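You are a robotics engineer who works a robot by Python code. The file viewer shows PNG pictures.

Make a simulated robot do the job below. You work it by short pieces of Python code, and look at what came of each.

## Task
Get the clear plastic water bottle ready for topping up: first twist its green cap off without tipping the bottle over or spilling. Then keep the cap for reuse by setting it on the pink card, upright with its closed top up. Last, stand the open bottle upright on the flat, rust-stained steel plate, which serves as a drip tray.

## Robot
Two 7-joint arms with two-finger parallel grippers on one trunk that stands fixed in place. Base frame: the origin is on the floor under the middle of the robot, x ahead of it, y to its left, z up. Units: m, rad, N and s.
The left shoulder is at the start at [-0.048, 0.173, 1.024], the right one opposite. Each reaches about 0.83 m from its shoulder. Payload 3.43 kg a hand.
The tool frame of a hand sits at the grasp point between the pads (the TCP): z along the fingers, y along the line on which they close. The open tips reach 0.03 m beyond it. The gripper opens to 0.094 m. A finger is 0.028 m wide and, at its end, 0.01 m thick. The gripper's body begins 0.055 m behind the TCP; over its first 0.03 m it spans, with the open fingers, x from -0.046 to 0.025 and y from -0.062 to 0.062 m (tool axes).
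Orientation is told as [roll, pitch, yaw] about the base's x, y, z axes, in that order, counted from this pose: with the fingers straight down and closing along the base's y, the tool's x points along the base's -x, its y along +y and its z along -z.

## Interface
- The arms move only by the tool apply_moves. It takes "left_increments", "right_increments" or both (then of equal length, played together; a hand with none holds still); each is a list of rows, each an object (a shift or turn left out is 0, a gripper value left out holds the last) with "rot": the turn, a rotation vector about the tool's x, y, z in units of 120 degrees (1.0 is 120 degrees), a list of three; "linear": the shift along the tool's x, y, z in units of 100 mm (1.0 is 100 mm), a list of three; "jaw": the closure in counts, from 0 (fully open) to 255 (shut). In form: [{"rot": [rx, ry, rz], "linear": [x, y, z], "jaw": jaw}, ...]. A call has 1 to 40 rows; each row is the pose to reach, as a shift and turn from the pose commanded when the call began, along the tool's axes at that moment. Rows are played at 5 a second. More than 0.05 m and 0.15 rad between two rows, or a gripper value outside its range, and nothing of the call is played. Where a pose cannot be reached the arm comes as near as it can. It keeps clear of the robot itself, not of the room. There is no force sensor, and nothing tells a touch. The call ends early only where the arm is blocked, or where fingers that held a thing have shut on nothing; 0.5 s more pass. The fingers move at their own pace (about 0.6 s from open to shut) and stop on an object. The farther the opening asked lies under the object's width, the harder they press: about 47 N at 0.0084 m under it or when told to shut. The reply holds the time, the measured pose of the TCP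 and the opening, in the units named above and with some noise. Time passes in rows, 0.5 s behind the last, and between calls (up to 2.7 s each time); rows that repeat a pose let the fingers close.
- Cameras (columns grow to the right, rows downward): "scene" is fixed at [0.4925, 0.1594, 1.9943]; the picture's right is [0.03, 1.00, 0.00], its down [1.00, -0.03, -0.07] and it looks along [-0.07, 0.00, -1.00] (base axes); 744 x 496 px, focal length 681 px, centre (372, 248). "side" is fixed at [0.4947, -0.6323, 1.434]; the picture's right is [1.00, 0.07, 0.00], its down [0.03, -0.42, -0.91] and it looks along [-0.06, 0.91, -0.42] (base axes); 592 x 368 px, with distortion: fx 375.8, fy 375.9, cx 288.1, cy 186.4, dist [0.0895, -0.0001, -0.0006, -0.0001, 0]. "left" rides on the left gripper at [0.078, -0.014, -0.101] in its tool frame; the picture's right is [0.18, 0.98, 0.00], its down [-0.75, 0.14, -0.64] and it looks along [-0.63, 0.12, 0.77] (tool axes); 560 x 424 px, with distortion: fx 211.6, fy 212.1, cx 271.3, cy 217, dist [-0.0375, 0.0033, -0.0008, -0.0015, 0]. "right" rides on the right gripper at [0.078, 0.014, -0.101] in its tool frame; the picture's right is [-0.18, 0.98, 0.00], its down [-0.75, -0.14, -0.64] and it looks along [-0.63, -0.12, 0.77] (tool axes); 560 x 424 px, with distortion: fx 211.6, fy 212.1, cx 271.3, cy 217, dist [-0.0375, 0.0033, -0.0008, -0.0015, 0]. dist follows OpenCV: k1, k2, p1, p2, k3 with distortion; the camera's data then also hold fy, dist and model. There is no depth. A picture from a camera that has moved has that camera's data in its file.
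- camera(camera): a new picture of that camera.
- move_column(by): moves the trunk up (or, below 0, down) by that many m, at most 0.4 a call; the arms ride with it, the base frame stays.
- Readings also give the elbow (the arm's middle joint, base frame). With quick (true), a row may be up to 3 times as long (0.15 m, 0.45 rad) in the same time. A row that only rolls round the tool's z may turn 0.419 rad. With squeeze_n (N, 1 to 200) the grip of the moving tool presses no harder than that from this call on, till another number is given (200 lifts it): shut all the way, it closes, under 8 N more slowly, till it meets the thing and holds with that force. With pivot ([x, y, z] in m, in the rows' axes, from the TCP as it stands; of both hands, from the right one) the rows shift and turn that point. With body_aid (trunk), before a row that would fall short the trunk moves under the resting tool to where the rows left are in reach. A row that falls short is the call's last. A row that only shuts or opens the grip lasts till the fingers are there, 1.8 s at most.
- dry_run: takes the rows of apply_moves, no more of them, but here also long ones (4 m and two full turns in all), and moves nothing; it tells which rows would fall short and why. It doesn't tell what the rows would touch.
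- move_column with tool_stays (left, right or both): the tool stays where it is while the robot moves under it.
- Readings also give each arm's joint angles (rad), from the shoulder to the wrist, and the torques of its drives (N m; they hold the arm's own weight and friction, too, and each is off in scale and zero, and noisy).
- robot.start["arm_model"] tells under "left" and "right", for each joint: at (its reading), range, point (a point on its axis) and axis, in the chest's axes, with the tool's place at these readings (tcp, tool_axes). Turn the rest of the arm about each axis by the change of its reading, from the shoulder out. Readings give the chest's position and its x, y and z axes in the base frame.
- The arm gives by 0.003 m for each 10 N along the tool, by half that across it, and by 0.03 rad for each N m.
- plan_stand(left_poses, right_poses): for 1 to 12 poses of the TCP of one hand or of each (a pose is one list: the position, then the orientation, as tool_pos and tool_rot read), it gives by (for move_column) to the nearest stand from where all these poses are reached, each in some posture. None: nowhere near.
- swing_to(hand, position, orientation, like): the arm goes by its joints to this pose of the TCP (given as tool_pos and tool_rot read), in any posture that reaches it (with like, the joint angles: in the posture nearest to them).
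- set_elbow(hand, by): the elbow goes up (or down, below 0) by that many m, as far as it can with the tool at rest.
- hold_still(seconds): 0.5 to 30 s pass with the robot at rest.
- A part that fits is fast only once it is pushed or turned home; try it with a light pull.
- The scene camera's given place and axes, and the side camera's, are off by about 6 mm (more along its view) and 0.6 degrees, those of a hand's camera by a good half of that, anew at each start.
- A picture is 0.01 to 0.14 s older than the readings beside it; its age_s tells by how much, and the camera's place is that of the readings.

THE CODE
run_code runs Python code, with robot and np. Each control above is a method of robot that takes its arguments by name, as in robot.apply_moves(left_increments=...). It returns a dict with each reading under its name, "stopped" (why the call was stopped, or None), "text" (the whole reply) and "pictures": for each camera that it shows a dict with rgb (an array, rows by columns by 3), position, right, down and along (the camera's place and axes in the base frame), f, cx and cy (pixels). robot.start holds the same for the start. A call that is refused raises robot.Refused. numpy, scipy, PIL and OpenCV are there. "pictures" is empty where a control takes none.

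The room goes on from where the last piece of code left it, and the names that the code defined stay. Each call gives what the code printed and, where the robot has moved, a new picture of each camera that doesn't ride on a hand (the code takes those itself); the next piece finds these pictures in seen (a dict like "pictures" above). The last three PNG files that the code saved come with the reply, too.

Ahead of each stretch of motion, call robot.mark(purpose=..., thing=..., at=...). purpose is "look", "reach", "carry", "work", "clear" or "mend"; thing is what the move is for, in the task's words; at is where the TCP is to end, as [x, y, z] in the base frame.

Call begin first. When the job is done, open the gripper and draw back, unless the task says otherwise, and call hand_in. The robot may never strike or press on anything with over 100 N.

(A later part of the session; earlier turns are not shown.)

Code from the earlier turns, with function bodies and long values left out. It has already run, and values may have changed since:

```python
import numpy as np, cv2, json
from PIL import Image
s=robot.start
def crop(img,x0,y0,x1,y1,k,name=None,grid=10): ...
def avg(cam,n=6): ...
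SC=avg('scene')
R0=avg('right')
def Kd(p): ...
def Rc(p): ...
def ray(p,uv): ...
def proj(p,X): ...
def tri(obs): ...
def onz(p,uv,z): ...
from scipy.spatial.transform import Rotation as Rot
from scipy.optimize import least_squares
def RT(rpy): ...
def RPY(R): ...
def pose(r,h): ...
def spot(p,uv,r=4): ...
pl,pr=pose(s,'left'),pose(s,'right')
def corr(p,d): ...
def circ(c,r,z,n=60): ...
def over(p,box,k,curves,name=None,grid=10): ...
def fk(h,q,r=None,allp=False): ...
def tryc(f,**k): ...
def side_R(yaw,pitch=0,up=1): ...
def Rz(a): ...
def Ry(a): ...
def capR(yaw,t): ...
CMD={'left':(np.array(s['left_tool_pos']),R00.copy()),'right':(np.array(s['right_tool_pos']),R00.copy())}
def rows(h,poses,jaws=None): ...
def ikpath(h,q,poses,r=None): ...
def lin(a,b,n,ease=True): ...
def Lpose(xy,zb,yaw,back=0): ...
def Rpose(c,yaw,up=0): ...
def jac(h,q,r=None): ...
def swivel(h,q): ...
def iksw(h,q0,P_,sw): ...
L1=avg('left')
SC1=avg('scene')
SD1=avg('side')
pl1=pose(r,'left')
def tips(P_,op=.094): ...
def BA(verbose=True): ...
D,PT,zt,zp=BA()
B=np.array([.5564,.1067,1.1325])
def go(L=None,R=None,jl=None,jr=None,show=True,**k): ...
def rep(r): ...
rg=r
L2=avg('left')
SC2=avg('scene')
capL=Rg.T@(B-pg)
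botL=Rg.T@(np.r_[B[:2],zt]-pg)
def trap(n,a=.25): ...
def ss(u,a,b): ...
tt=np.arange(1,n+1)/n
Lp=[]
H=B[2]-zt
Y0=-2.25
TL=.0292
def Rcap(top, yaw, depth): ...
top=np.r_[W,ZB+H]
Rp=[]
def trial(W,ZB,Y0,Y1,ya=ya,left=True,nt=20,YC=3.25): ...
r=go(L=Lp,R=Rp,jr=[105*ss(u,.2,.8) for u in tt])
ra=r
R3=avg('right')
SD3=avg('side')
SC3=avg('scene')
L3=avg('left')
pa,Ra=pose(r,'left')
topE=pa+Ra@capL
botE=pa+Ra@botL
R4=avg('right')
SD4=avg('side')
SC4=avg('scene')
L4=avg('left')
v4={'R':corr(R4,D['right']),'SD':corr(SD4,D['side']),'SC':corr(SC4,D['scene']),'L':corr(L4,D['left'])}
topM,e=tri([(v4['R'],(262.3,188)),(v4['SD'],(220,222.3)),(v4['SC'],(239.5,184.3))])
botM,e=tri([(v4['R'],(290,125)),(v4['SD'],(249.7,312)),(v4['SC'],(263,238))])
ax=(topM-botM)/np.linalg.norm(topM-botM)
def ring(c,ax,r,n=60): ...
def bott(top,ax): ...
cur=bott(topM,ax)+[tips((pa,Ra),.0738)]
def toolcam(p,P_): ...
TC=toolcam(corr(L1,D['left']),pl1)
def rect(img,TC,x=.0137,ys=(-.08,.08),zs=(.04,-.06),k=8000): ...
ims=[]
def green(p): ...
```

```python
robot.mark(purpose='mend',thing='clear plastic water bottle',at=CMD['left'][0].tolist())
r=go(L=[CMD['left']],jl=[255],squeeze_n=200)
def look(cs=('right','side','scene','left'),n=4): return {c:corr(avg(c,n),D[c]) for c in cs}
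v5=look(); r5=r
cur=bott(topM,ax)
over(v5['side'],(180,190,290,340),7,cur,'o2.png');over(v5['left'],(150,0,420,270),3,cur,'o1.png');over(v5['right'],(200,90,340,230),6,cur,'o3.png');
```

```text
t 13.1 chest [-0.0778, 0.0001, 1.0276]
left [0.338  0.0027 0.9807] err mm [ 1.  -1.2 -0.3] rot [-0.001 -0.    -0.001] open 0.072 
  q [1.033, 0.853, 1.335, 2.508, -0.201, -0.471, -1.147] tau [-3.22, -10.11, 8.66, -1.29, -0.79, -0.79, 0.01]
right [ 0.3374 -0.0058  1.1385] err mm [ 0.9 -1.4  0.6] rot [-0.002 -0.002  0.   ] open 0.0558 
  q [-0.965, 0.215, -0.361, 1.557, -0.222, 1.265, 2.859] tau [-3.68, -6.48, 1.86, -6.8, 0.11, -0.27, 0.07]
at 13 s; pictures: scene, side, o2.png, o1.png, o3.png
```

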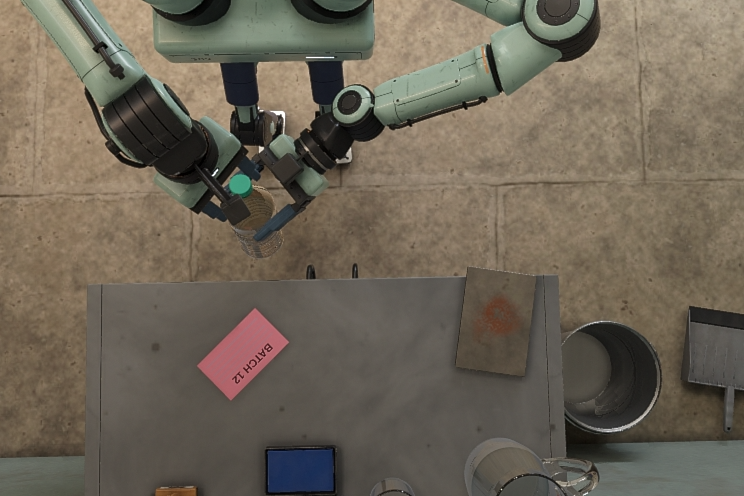

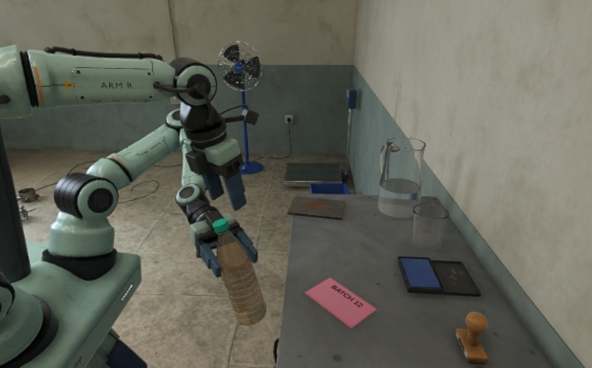

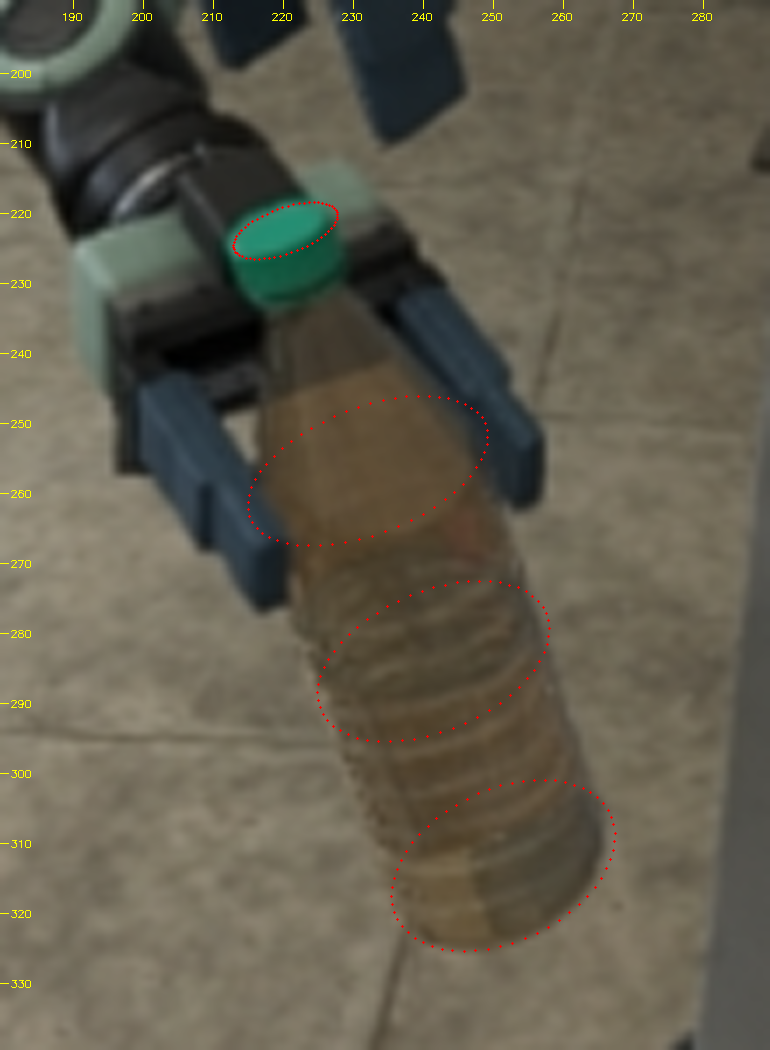

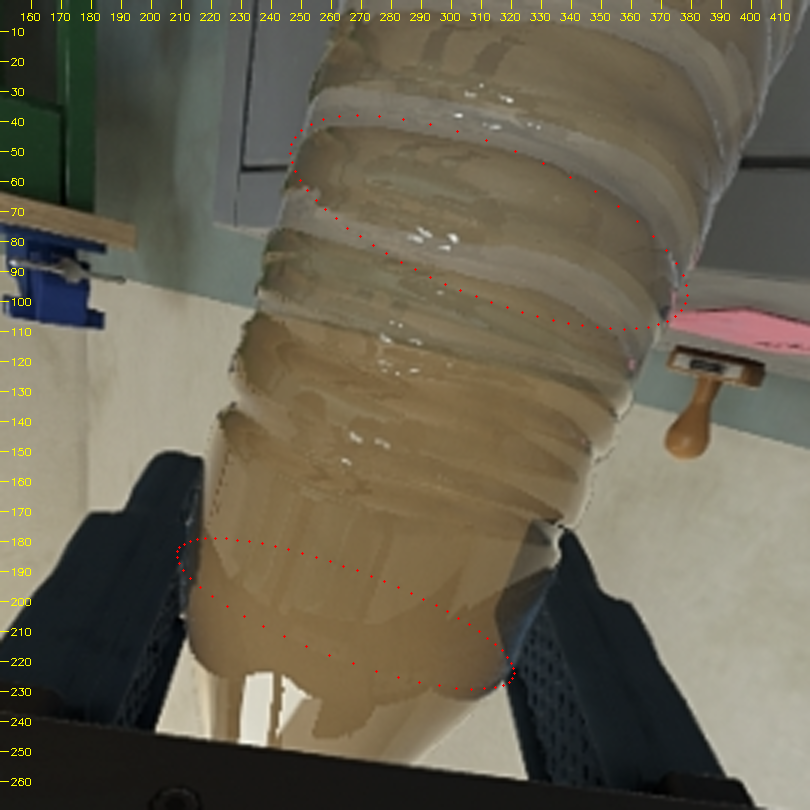

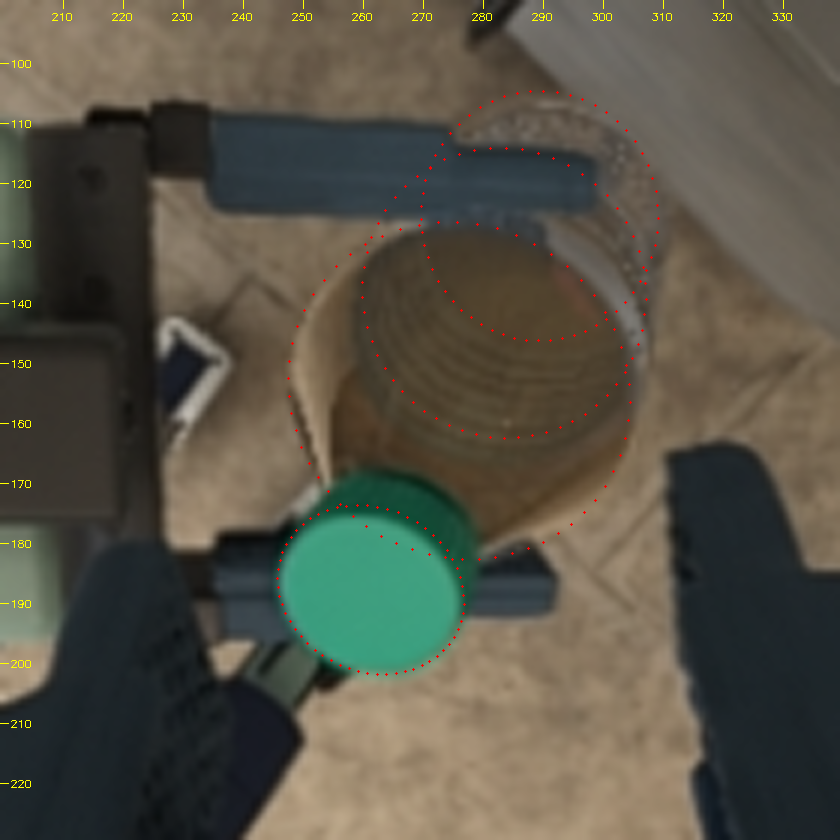

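```python
from scipy.spatial import ConvexHull
from scipy import ndimage as ndi
def capcontour(p,guess,rad=30,k=6):
    u=proj(p,guess)[0]; x0,y0=int(u[0])-rad,int(u[1])-rad
    a=cv2.resize(p['rgb'][y0:y0+2*rad,x0:x0+2*rad],None,fx=k,fy=k,interpolation=cv2.INTER_CUBIC).astype(float)
    m=((a[...,1]-a[...,0])>28)&(a[...,1]>a[...,2]+4)
    cs,_=cv2.findContours(m.astype(np.uint8),cv2.RETR_EXTERNAL,cv2.CHAIN_APPROX_NONE); c=max(cs,key=cv2.contourArea)[:,0]
    return (c[::4]+.5)/k-.5+[x0,y0]
def sdist(pts,poly):
    e=ConvexHull(poly).equations; return (pts@e[:,:2].T+e[:,2]).max(1)
def fitcap(vs,top0,ax,free=True,rh=(.015,.0175)):
    cs=[capcontour(p,top0-ax*.008,40 if p['f']<300 else 22) for p in vs]
    def res(x):
        M=np.r_[ring(x[:3],ax,x[3]),ring(x[:3]-ax*x[4],ax,x[3])]
        return np.r_[np.concatenate([sdist(c,proj(p,M)) for p,c in zip(vs,cs)]),(x[3:]-rh)/(.002 if free else 1e-5)]
    o=least_squares(res,np.r_[top0,rh],x_scale=.001,loss='cauchy',f_scale=.4); return o.x,np.median(np.abs(o.fun))
x,e=fitcap([v5['right'],v5['side'],v5['scene']],topM,ax); print(x,e)
x0_,e=fitcap([corr(L1,D['left']),corr(SD1,D['side']),corr(SC1,D['scene'])],B,np.array([0,0,1.])); print(x0_,e)
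topM=x[:3]
botM,e=tri([(v5['right'],(288.7,126.3)),(v5['side'],(250.2,312.6)),(v5['scene'],(262,237.5))]); print(botM,e,np.linalg.norm(topM-botM))
ax=(topM-botM)/np.linalg.norm(topM-botM); print(ax)
cur=bott(topM,ax)
over(v5['side'],(180,190,290,340),7,cur,'o2.png');over(v5['left'],(150,0,420,270),3,cur,'o1.png');over(v5['scene'],(210,160,310,270),8,cur,'o3.png');
```

```text
[ 0.3203 -0.0028  1.0609  0.0152  0.0127] 0.3267789176352949
[0.5563 0.1066 1.1332 0.0151 0.0159] 0.20516673926758244
[ 0.3719 -0.0039  0.8376] [np.float64(0.0019298809412434845), np.float64(0.0011525249095228152), np.float64(0.001227305732131977)] 0.22914605877824967
[-0.2253  0.0048  0.9743]
at 13 s; pictures: o2.png, o1.png, o3.png
```

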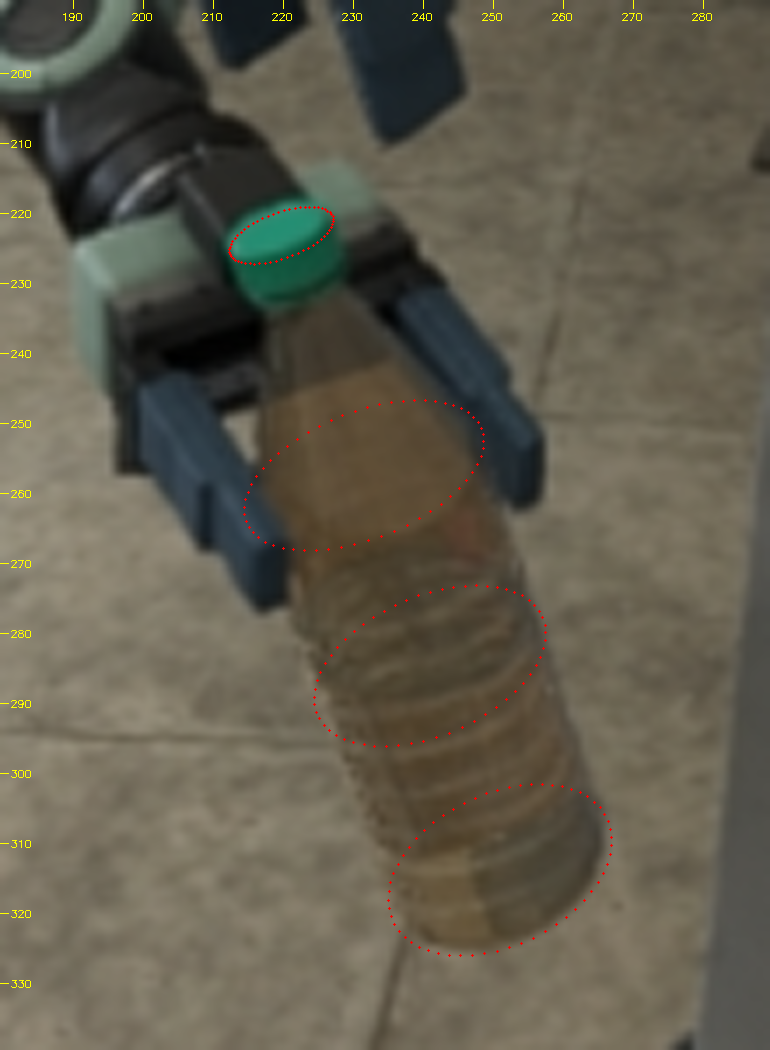

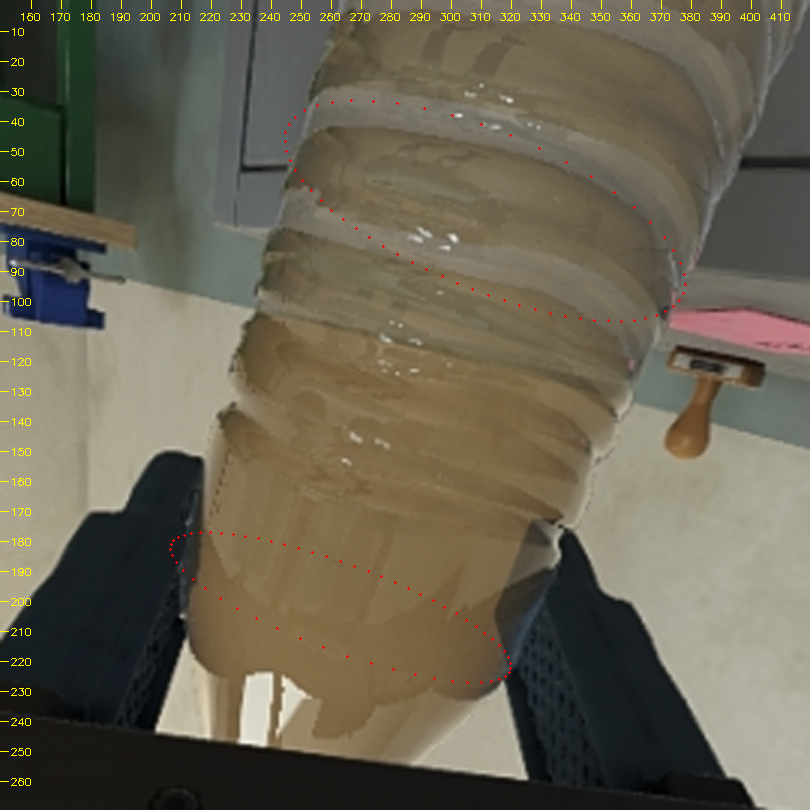

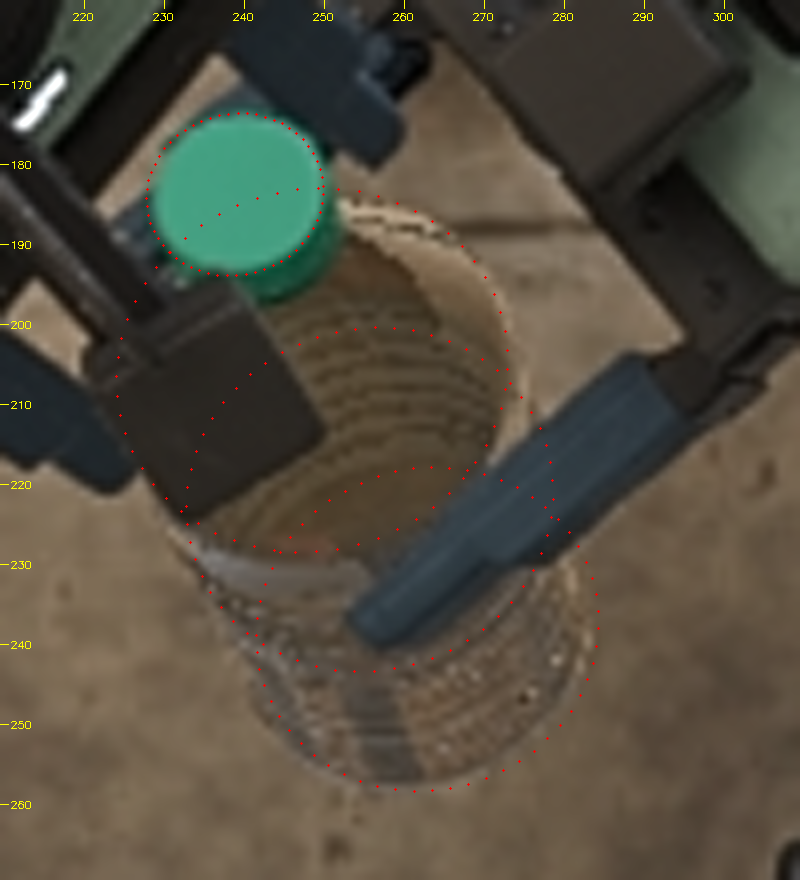

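```python
topM=np.array([.3208,-.0026,1.062]); ax=np.array([-.22,.009,.975]); ax/=np.linalg.norm(ax)
p5,R5=pose(r5,'left'); capL2=R5.T@(topM-p5); axL2=R5.T@ax
def align(a,b):
    v=np.cross(a,b); return v/np.linalg.norm(v)*np.arctan2(np.linalg.norm(v),a@b)
pc,Rc_=CMD['left']; rv=align(Rc_@axL2,np.array([0,0,1.])); c0=pc+Rc_@capL2
n=8; Lp=[];Rp=[]; gR=Rcap(top,Y0,.0085)
for u in np.arange(1,n+1)/n:
    k=ss(u,0,.8); R=Rot.from_rotvec(rv*k).as_matrix()@Rc_; c=c0+(top-c0)*k; Lp.append((c-R@capL2,R))
    Rp.append((CMD['right'][0]+(gR[0]-CMD['right'][0])*ss(u,.25,1),gR[1]))
    print(c,Rp[-1][0]+gR[1][:,2]*TL-c)
t_=tryc(robot.dry_run,left_increments=rows('left',Lp),right_increments=rows('right',Rp)); print(t_)
assert t_.startswith('every')
robot.mark(purpose='mend',thing='clear plastic water bottle and its green cap',at=gR[0].tolist())
r=go(L=Lp,R=Rp,jl=[255]*n,jr=[105]*n); r6=r
v6=look(); p6,R6=pose(r,'left'); topE=p6+R6@capL2; ax=R6@axL2; print(topE,ax)
cur=bott(topE,ax)+[ring(topE-ax*.0135,ax,.015),tips(pose(r,'right'),r['right_opening'])]
over(v6['side'],(190,170,280,325),7,cur,'o2.png');over(v6['side'],(200,185,260,240),16,cur,'o1.png');over(v6['right'],(200,100,340,240),7,cur,'o3.png');
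```

```text
[ 0.3211 -0.0014  1.0641] [0.0195 0.0021 0.0453]
[ 0.3245 -0.0012  1.0686] [0.0161 0.0019 0.0408]
[ 0.329  -0.0008  1.0746] [0.0116 0.0016 0.0327]
[ 0.3336 -0.0005  1.0808] [0.007  0.0012 0.0212]
[ 0.3375 -0.0002  1.0861] [0.0031 0.0009 0.0091]
[ 0.3398 -0.      1.0891] [ 0.0008  0.0008 -0.0008]
[0.34   0.     1.0894] [ 0.0006  0.0008 -0.0064]
[0.34   0.     1.0894] [ 0.0006  0.0008 -0.0085]
every row is in reach
t 15.0 chest [-0.0778, 0.0001, 1.0276]
left [0.3385 0.0065 1.0066] err mm [-0.4  0.5  0.2] rot [ 0.003 -0.001 -0.002] open 0.0719 
  q [1.075, 0.646, 1.463, 2.442, 0.028, -0.253, -0.97] tau [-3.33, -8.95, 8.16, -3.39, -0.38, -0.8, 0.0]
right [ 0.3378 -0.0061  1.1096] err mm [ 1.3 -1.8  0.2] rot [-0.002 -0.002  0.   ] open 0.0558 
  q [-0.949, 0.216, -0.368, 1.639, -0.223, 1.176, 2.857] tau [-3.38, -6.42, 1.64, -6.57, 0.09, -0.36, 0.07]
[0.3395 0.0002 1.0896] [-0.0015 -0.0033  1.    ]
at 15 s; pictures: scene, side, o2.png, o1.png, o3.png
```

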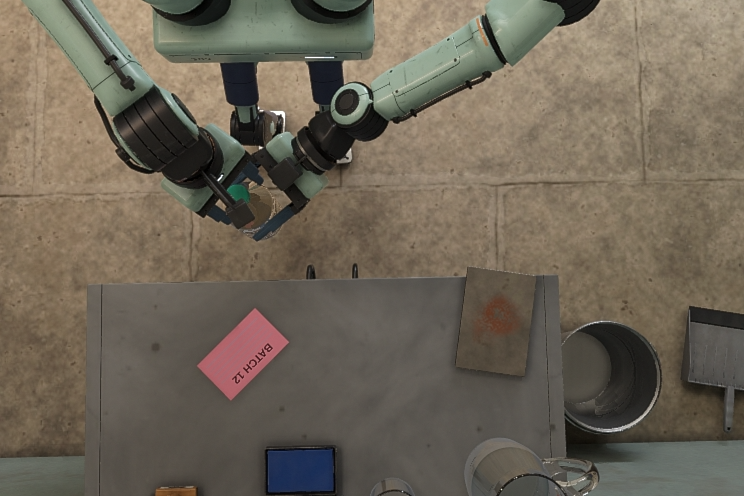

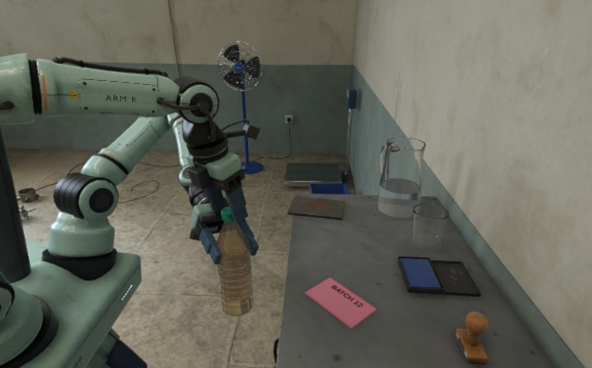

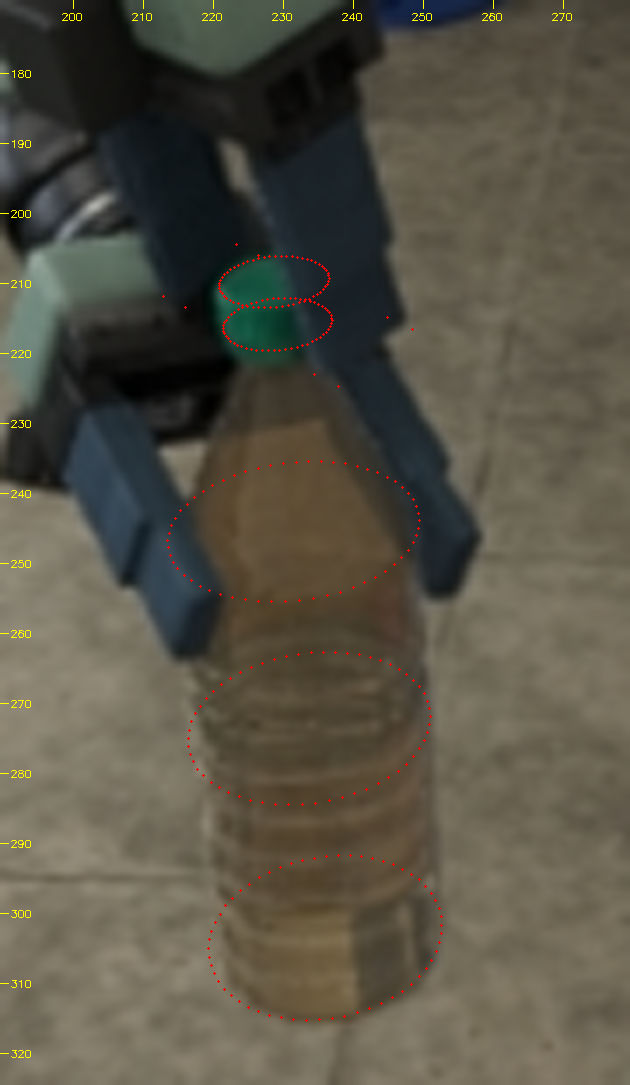

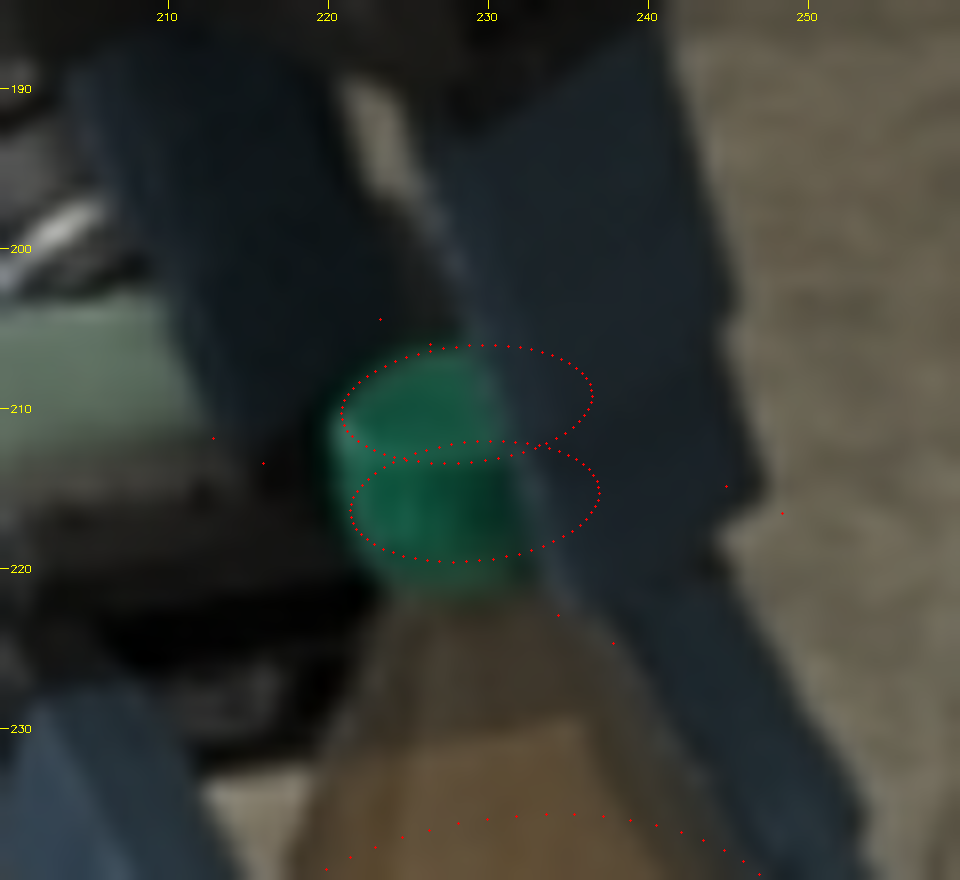

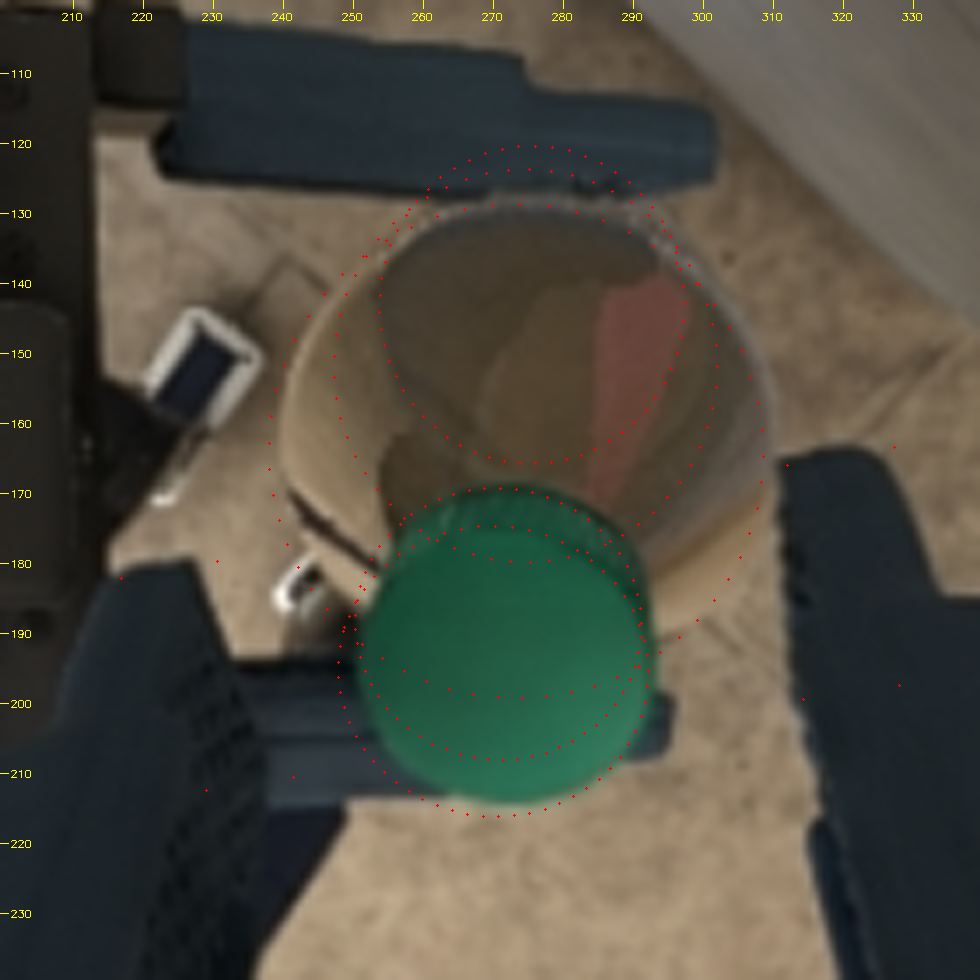

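```python
def nomcam(h):
    sg=1 if h=='right' else -1; p=dict(R0)
    al=np.array([-.631,-.119*sg,.7665]); al/=np.linalg.norm(al); ri=np.array([-.185*sg,.9827,0]); ri-=al*(ri@al); ri/=np.linalg.norm(ri)
    p.update(position=np.array([.0778,.0145*sg,-.101]),along=al,right=ri,down=np.cross(al,ri)); return p
for pic,P_ in((R0,pr),(s['pictures']['right'],pr),(R3,pose(ra,'right'))):
    q=toolcam(pic,P_); print(q['position'],q['right'],q['down'],q['along'])
TR=corr(nomcam('right'),D['right']); print(TR['position'])
I3=(np.zeros(3),np.eye(3))
def tips(P_,op=.094):
    p,R=P_; return np.array([p+R@[x,sy*(op/2+t),TL] for x in(-.0137,.0137) for sy in(-1,1) for t in(0,.009)])
def enh(p,g=.55):
    q=dict(p); q['rgb']=(255*(p['rgb']/255.)**g).astype(np.uint8); return q
def withimg(T_,p): q=dict(T_); q['rgb']=p['rgb']; return q
pR,RR=pose(r6,'right'); ct=RR.T@(topE-pR); at=RR.T@ax; print('cap top in tool',ct,at)
TRi=withimg(TR,v6['right'])
for rr in(.014,.0145,.015):
    x,e=fitcap([TRi],ct,at,False,(rr,.013)); print(rr,x,e,'depth',(x[:3]-[0,0,TL])@at)
x,e=fitcap([TRi,toolcam(v6['side'],(pR,RR))],ct,at,True,(.0145,.014)); print(x,e,'depth',(x[:3]-[0,0,TL])@at)
cur=[ring(x[:3],at,x[3]),ring(x[:3]-at*x[4],at,x[3]),tips(I3,r6['right_opening'])]
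over(enh(TRi),(200,140,340,240),8,cur,'o3.png');
over(enh(toolcam(v6['side'],(pR,RR)),.5),(200,185,260,240),16,cur,'o1.png');
over(enh(toolcam(v5['side'],pose(r5,'right')),.7),(200,175,260,240),14,cur[2:],'o2.png');
```

```text
[ 0.0769  0.0146 -0.1015] [-0.1839  0.9829  0.001 ] [-0.7546 -0.1405 -0.641 ] [-0.63   -0.1187  0.7675]
[ 0.0769  0.0146 -0.1015] [-0.1839  0.9829  0.001 ] [-0.7546 -0.1405 -0.641 ] [-0.63   -0.1187  0.7675]
[ 0.0773  0.0141 -0.1002] [-0.1841  0.983   0.0005] [-0.7532 -0.1408 -0.6425] [-0.6315 -0.1187  0.7663]
[ 0.0807  0.014  -0.0986]
cap top in tool [ 0.0013 -0.0027  0.0208] [ 0.2217  0.0038 -0.9751]
0.014 [0.0015 0.0001 0.0191 0.014  0.013 ] 0.1882493071917679 depth 0.01022836232617249
0.0145 [-0.001  -0.0004  0.023   0.0145  0.013 ] 0.19540485829736554 depth 0.005792083456350726
0.015 [-0.0036 -0.0008  0.027   0.015   0.013 ] 0.21189880589830068 depth 0.001368316748803382
[-0.0004 -0.0003  0.0218  0.0143  0.0139] 0.2770691996536314 depth 0.007162940847742078
at 15 s; pictures: o3.png, o1.png, o2.png
```

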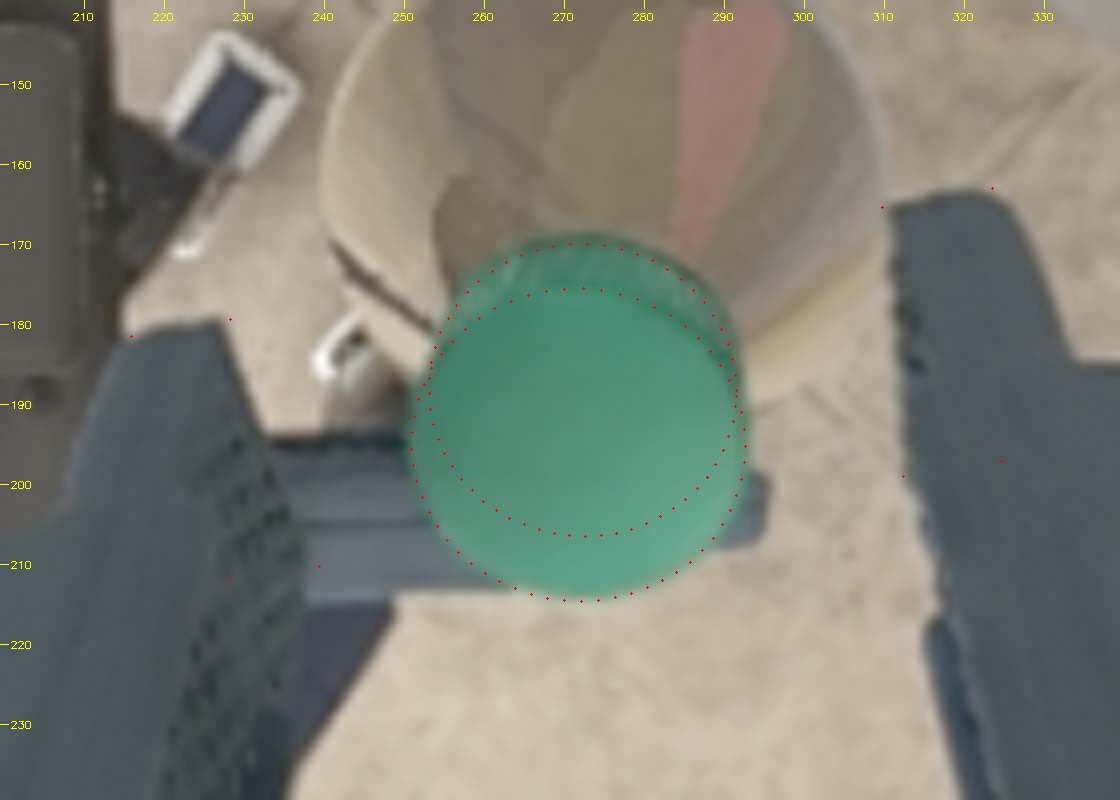

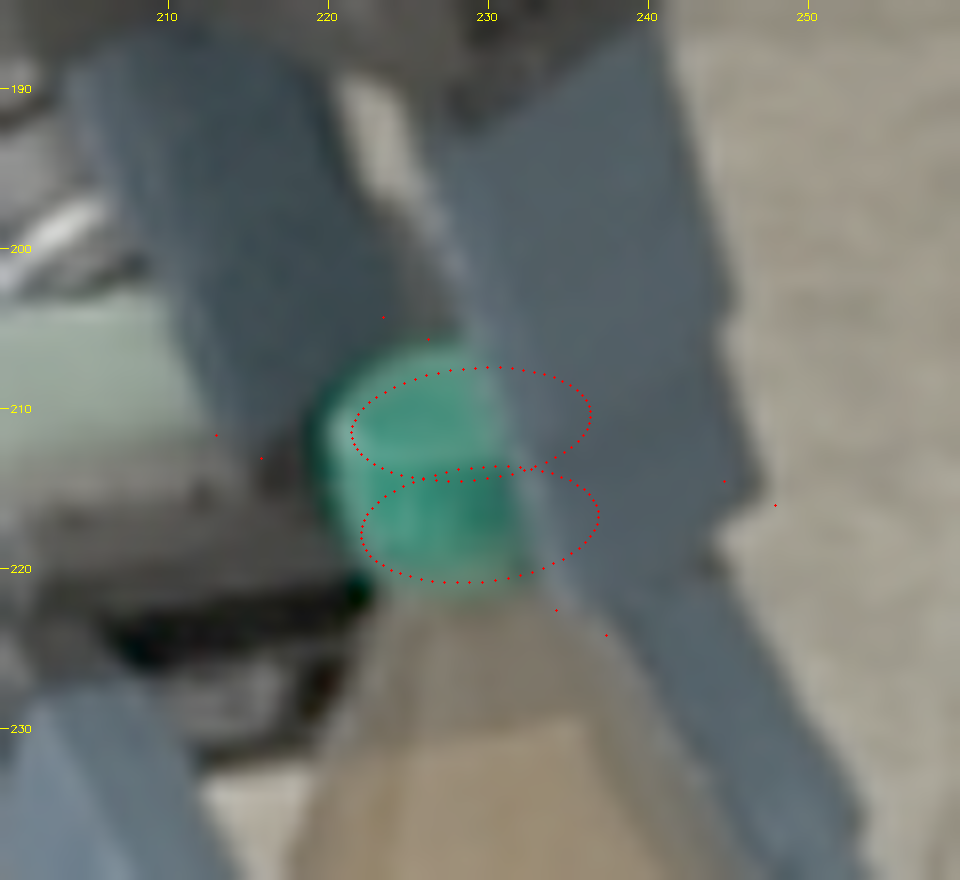

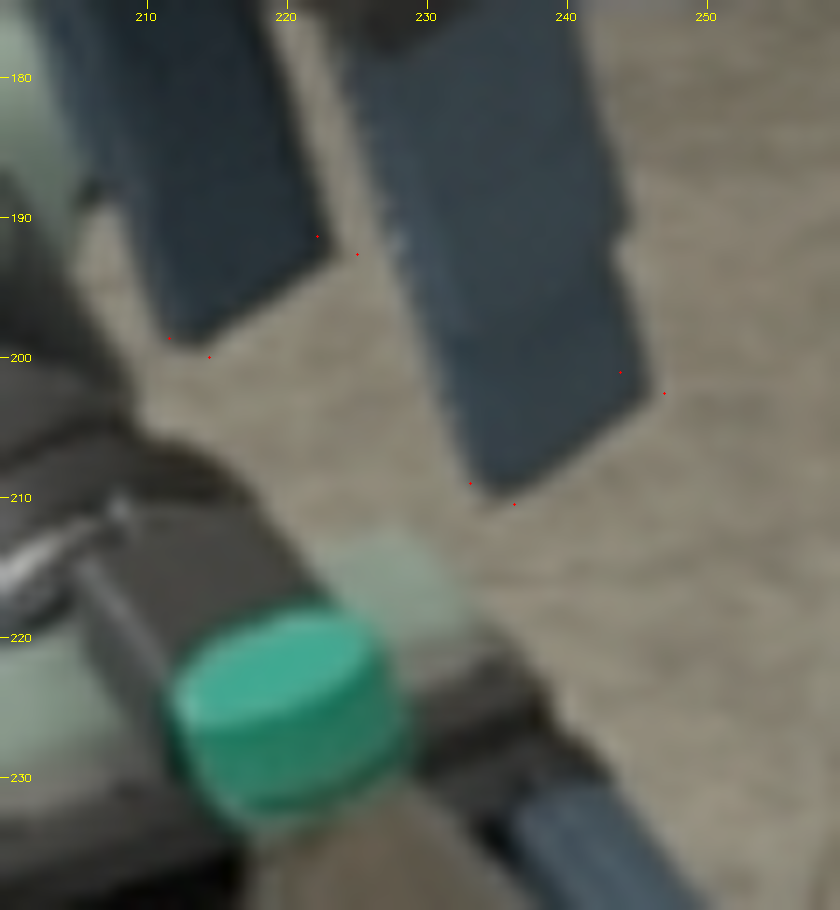

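```python
g2=(CMD['right'][0]+[0,0,-.001],CMD['right'][1])
robot.mark(purpose='reach',thing='green cap',at=g2[0].tolist())
r=go(R=[g2,g2],jr=[140,255],squeeze_n=200); r7=r
v7=look(); pR,RR=pose(r,'right'); TRi=withimg(TR,v7['right'])
cur=[ring(x[:3],at,x[3]),ring(x[:3]-at*x[4],at,x[3]),tips(I3,r['right_opening'])]
over(enh(TRi),(200,140,340,240),8,cur,'o3.png');
over(enh(toolcam(v7['side'],(pR,RR)),.5),(200,185,260,240),16,cur,'o1.png');
print(fitcap([TRi],ct,at,False,(.0143,.013)))
```

```text
t 16.0 chest [-0.0778, 0.0001, 1.0276]
left [0.3386 0.0065 1.0063] err mm [-0.3  0.5 -0.1] rot [ 0.004  0.001 -0.004] open 0.0719 
  q [1.073, 0.646, 1.463, 2.442, 0.028, -0.251, -0.972] tau [-3.58, -9.13, 8.12, -3.6, -0.48, -0.84, 0.02]
right [ 0.3378 -0.0057  1.1106] err mm [ 1.3 -1.4  2.2] rot [-0.001 -0.001  0.001] open 0.0284 
  q [-0.948, 0.218, -0.368, 1.641, -0.223, 1.175, 2.855] tau [-3.52, -6.22, 1.68, -6.86, 0.09, -0.25, 0.04]
(array([-0.0021, -0.    ,  0.0243,  0.0143,  0.013 ]), np.float64(0.7141373111898162))
at 16 s; pictures: scene, side, o3.png, o1.png
```

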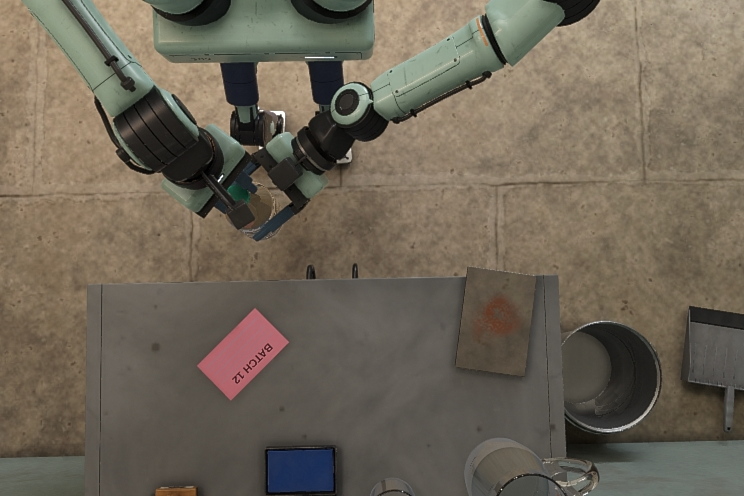

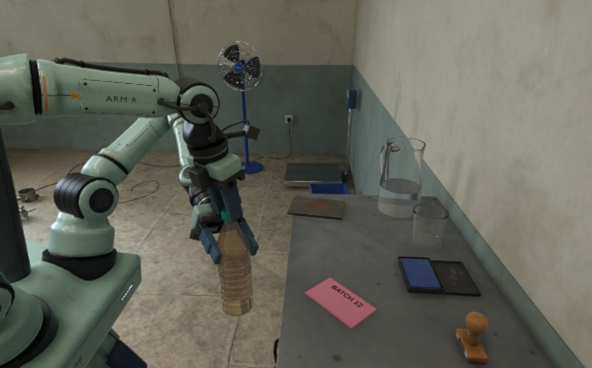

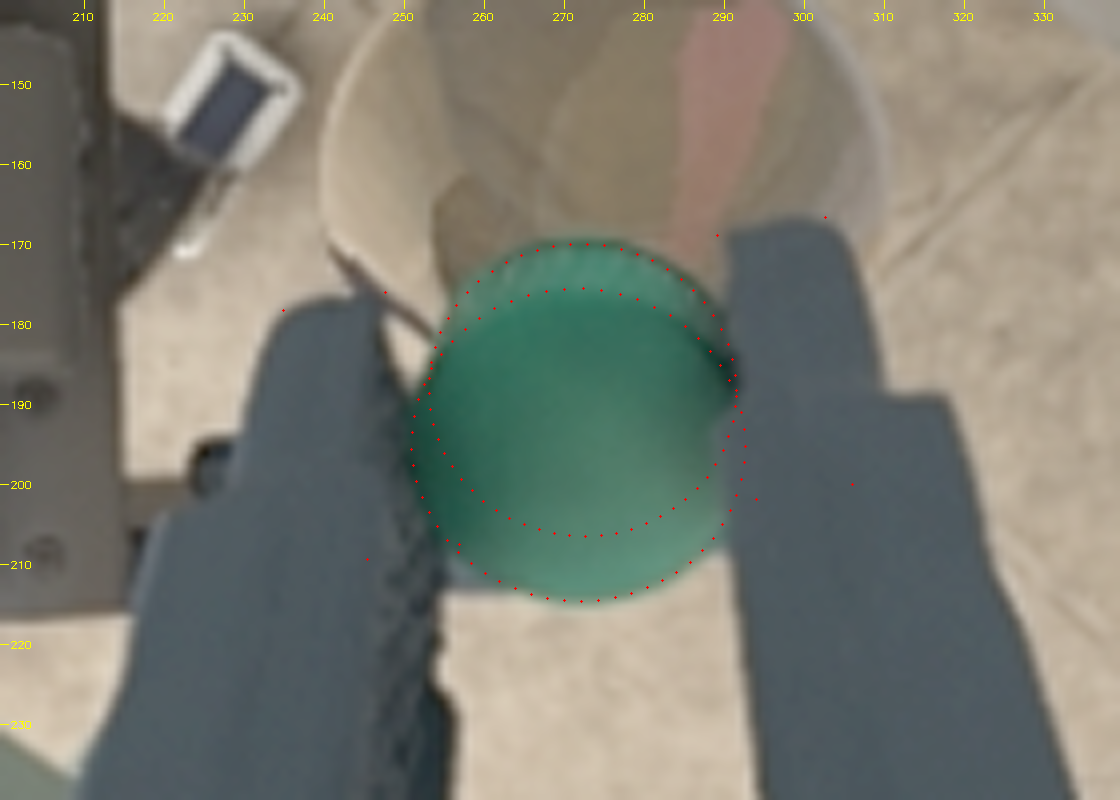

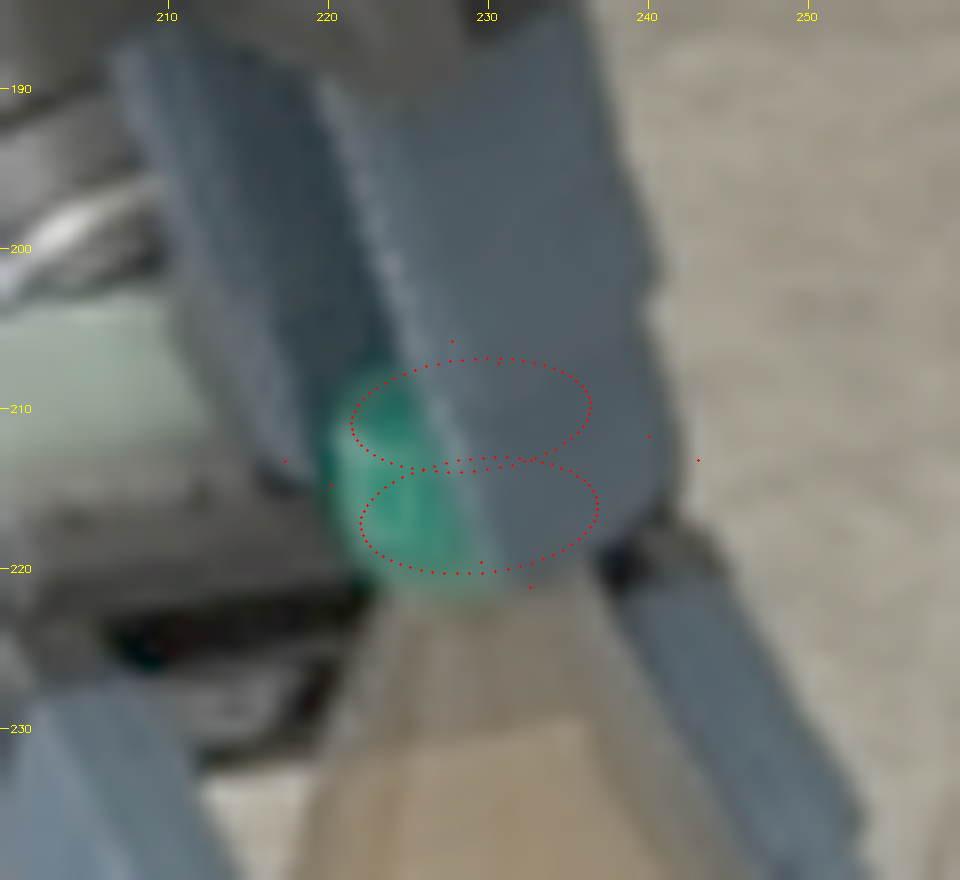

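```python
Lh=CMD['left']; Ld=(Lh[0]+[0,0,-.005],Lh[1])
robot.mark(purpose='mend',thing='clear plastic water bottle (light pull to check the hold on the cap)',at=Ld[0].tolist())
r=go(L=lin(Lh,Ld,2),jl=[255,255]); r8=r
v8=look()
def wrench(h,ra_,rb_):
    q=np.array(rb_[h+'_joint angles']); J=jac(h,q,rb_); J[3:]/=.3
    dt=np.array(rb_[h+'_joint torques'])-np.array(ra_[h+'_joint torques']); w=1/np.array([.4,.6,.4,.5,.1,.1,.05])
    return -np.linalg.lstsq(J.T*w[:,None],dt*w,rcond=None)[0]
print('R',wrench('right',r7,r8).round(2),'L',wrench('left',r7,r8).round(2))
def pair(a,b,box,k,name,g=.6): Image.fromarray(np.hstack([crop(enh(a,g)['rgb'],*box,k),crop(enh(b,g)['rgb'],*box,k)])).save(name)
pair(v7['right'],v8['right'],(225,110,320,225),7,'o1.png'); pair(v7['side'],v8['side'],(195,185,265,325),7,'o2.png')
```

```text
t 16.8 chest [-0.0778, 0.0001, 1.0276]
left [0.339  0.0052 1.0044] err mm [ 0.1 -0.8  3. ] rot [-0.    -0.001 -0.001] open 0.0719 
  q [1.063, 0.658, 1.449, 2.443, 0.021, -0.262, -0.976] tau [-3.42, -8.22, 6.03, -1.96, -0.35, -0.32, -0.08]
right [ 0.3376 -0.0072  1.1073] err mm [ 1.1 -2.9 -1.1] rot [-0.005 -0.001  0.001] open 0.0284 
  q [-0.946, 0.22, -0.37, 1.646, -0.227, 1.169, 2.857] tau [-5.23, -8.04, 2.96, -8.4, 0.48, -0.69, 0.11]
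R [ 2.45 -1.2  -4.72 -0.17  0.48  0.13] L [-0.61  3.35  9.4   0.52  0.52 -0.07]
at 17 s; pictures: scene, side, o1.png, o2.png
```

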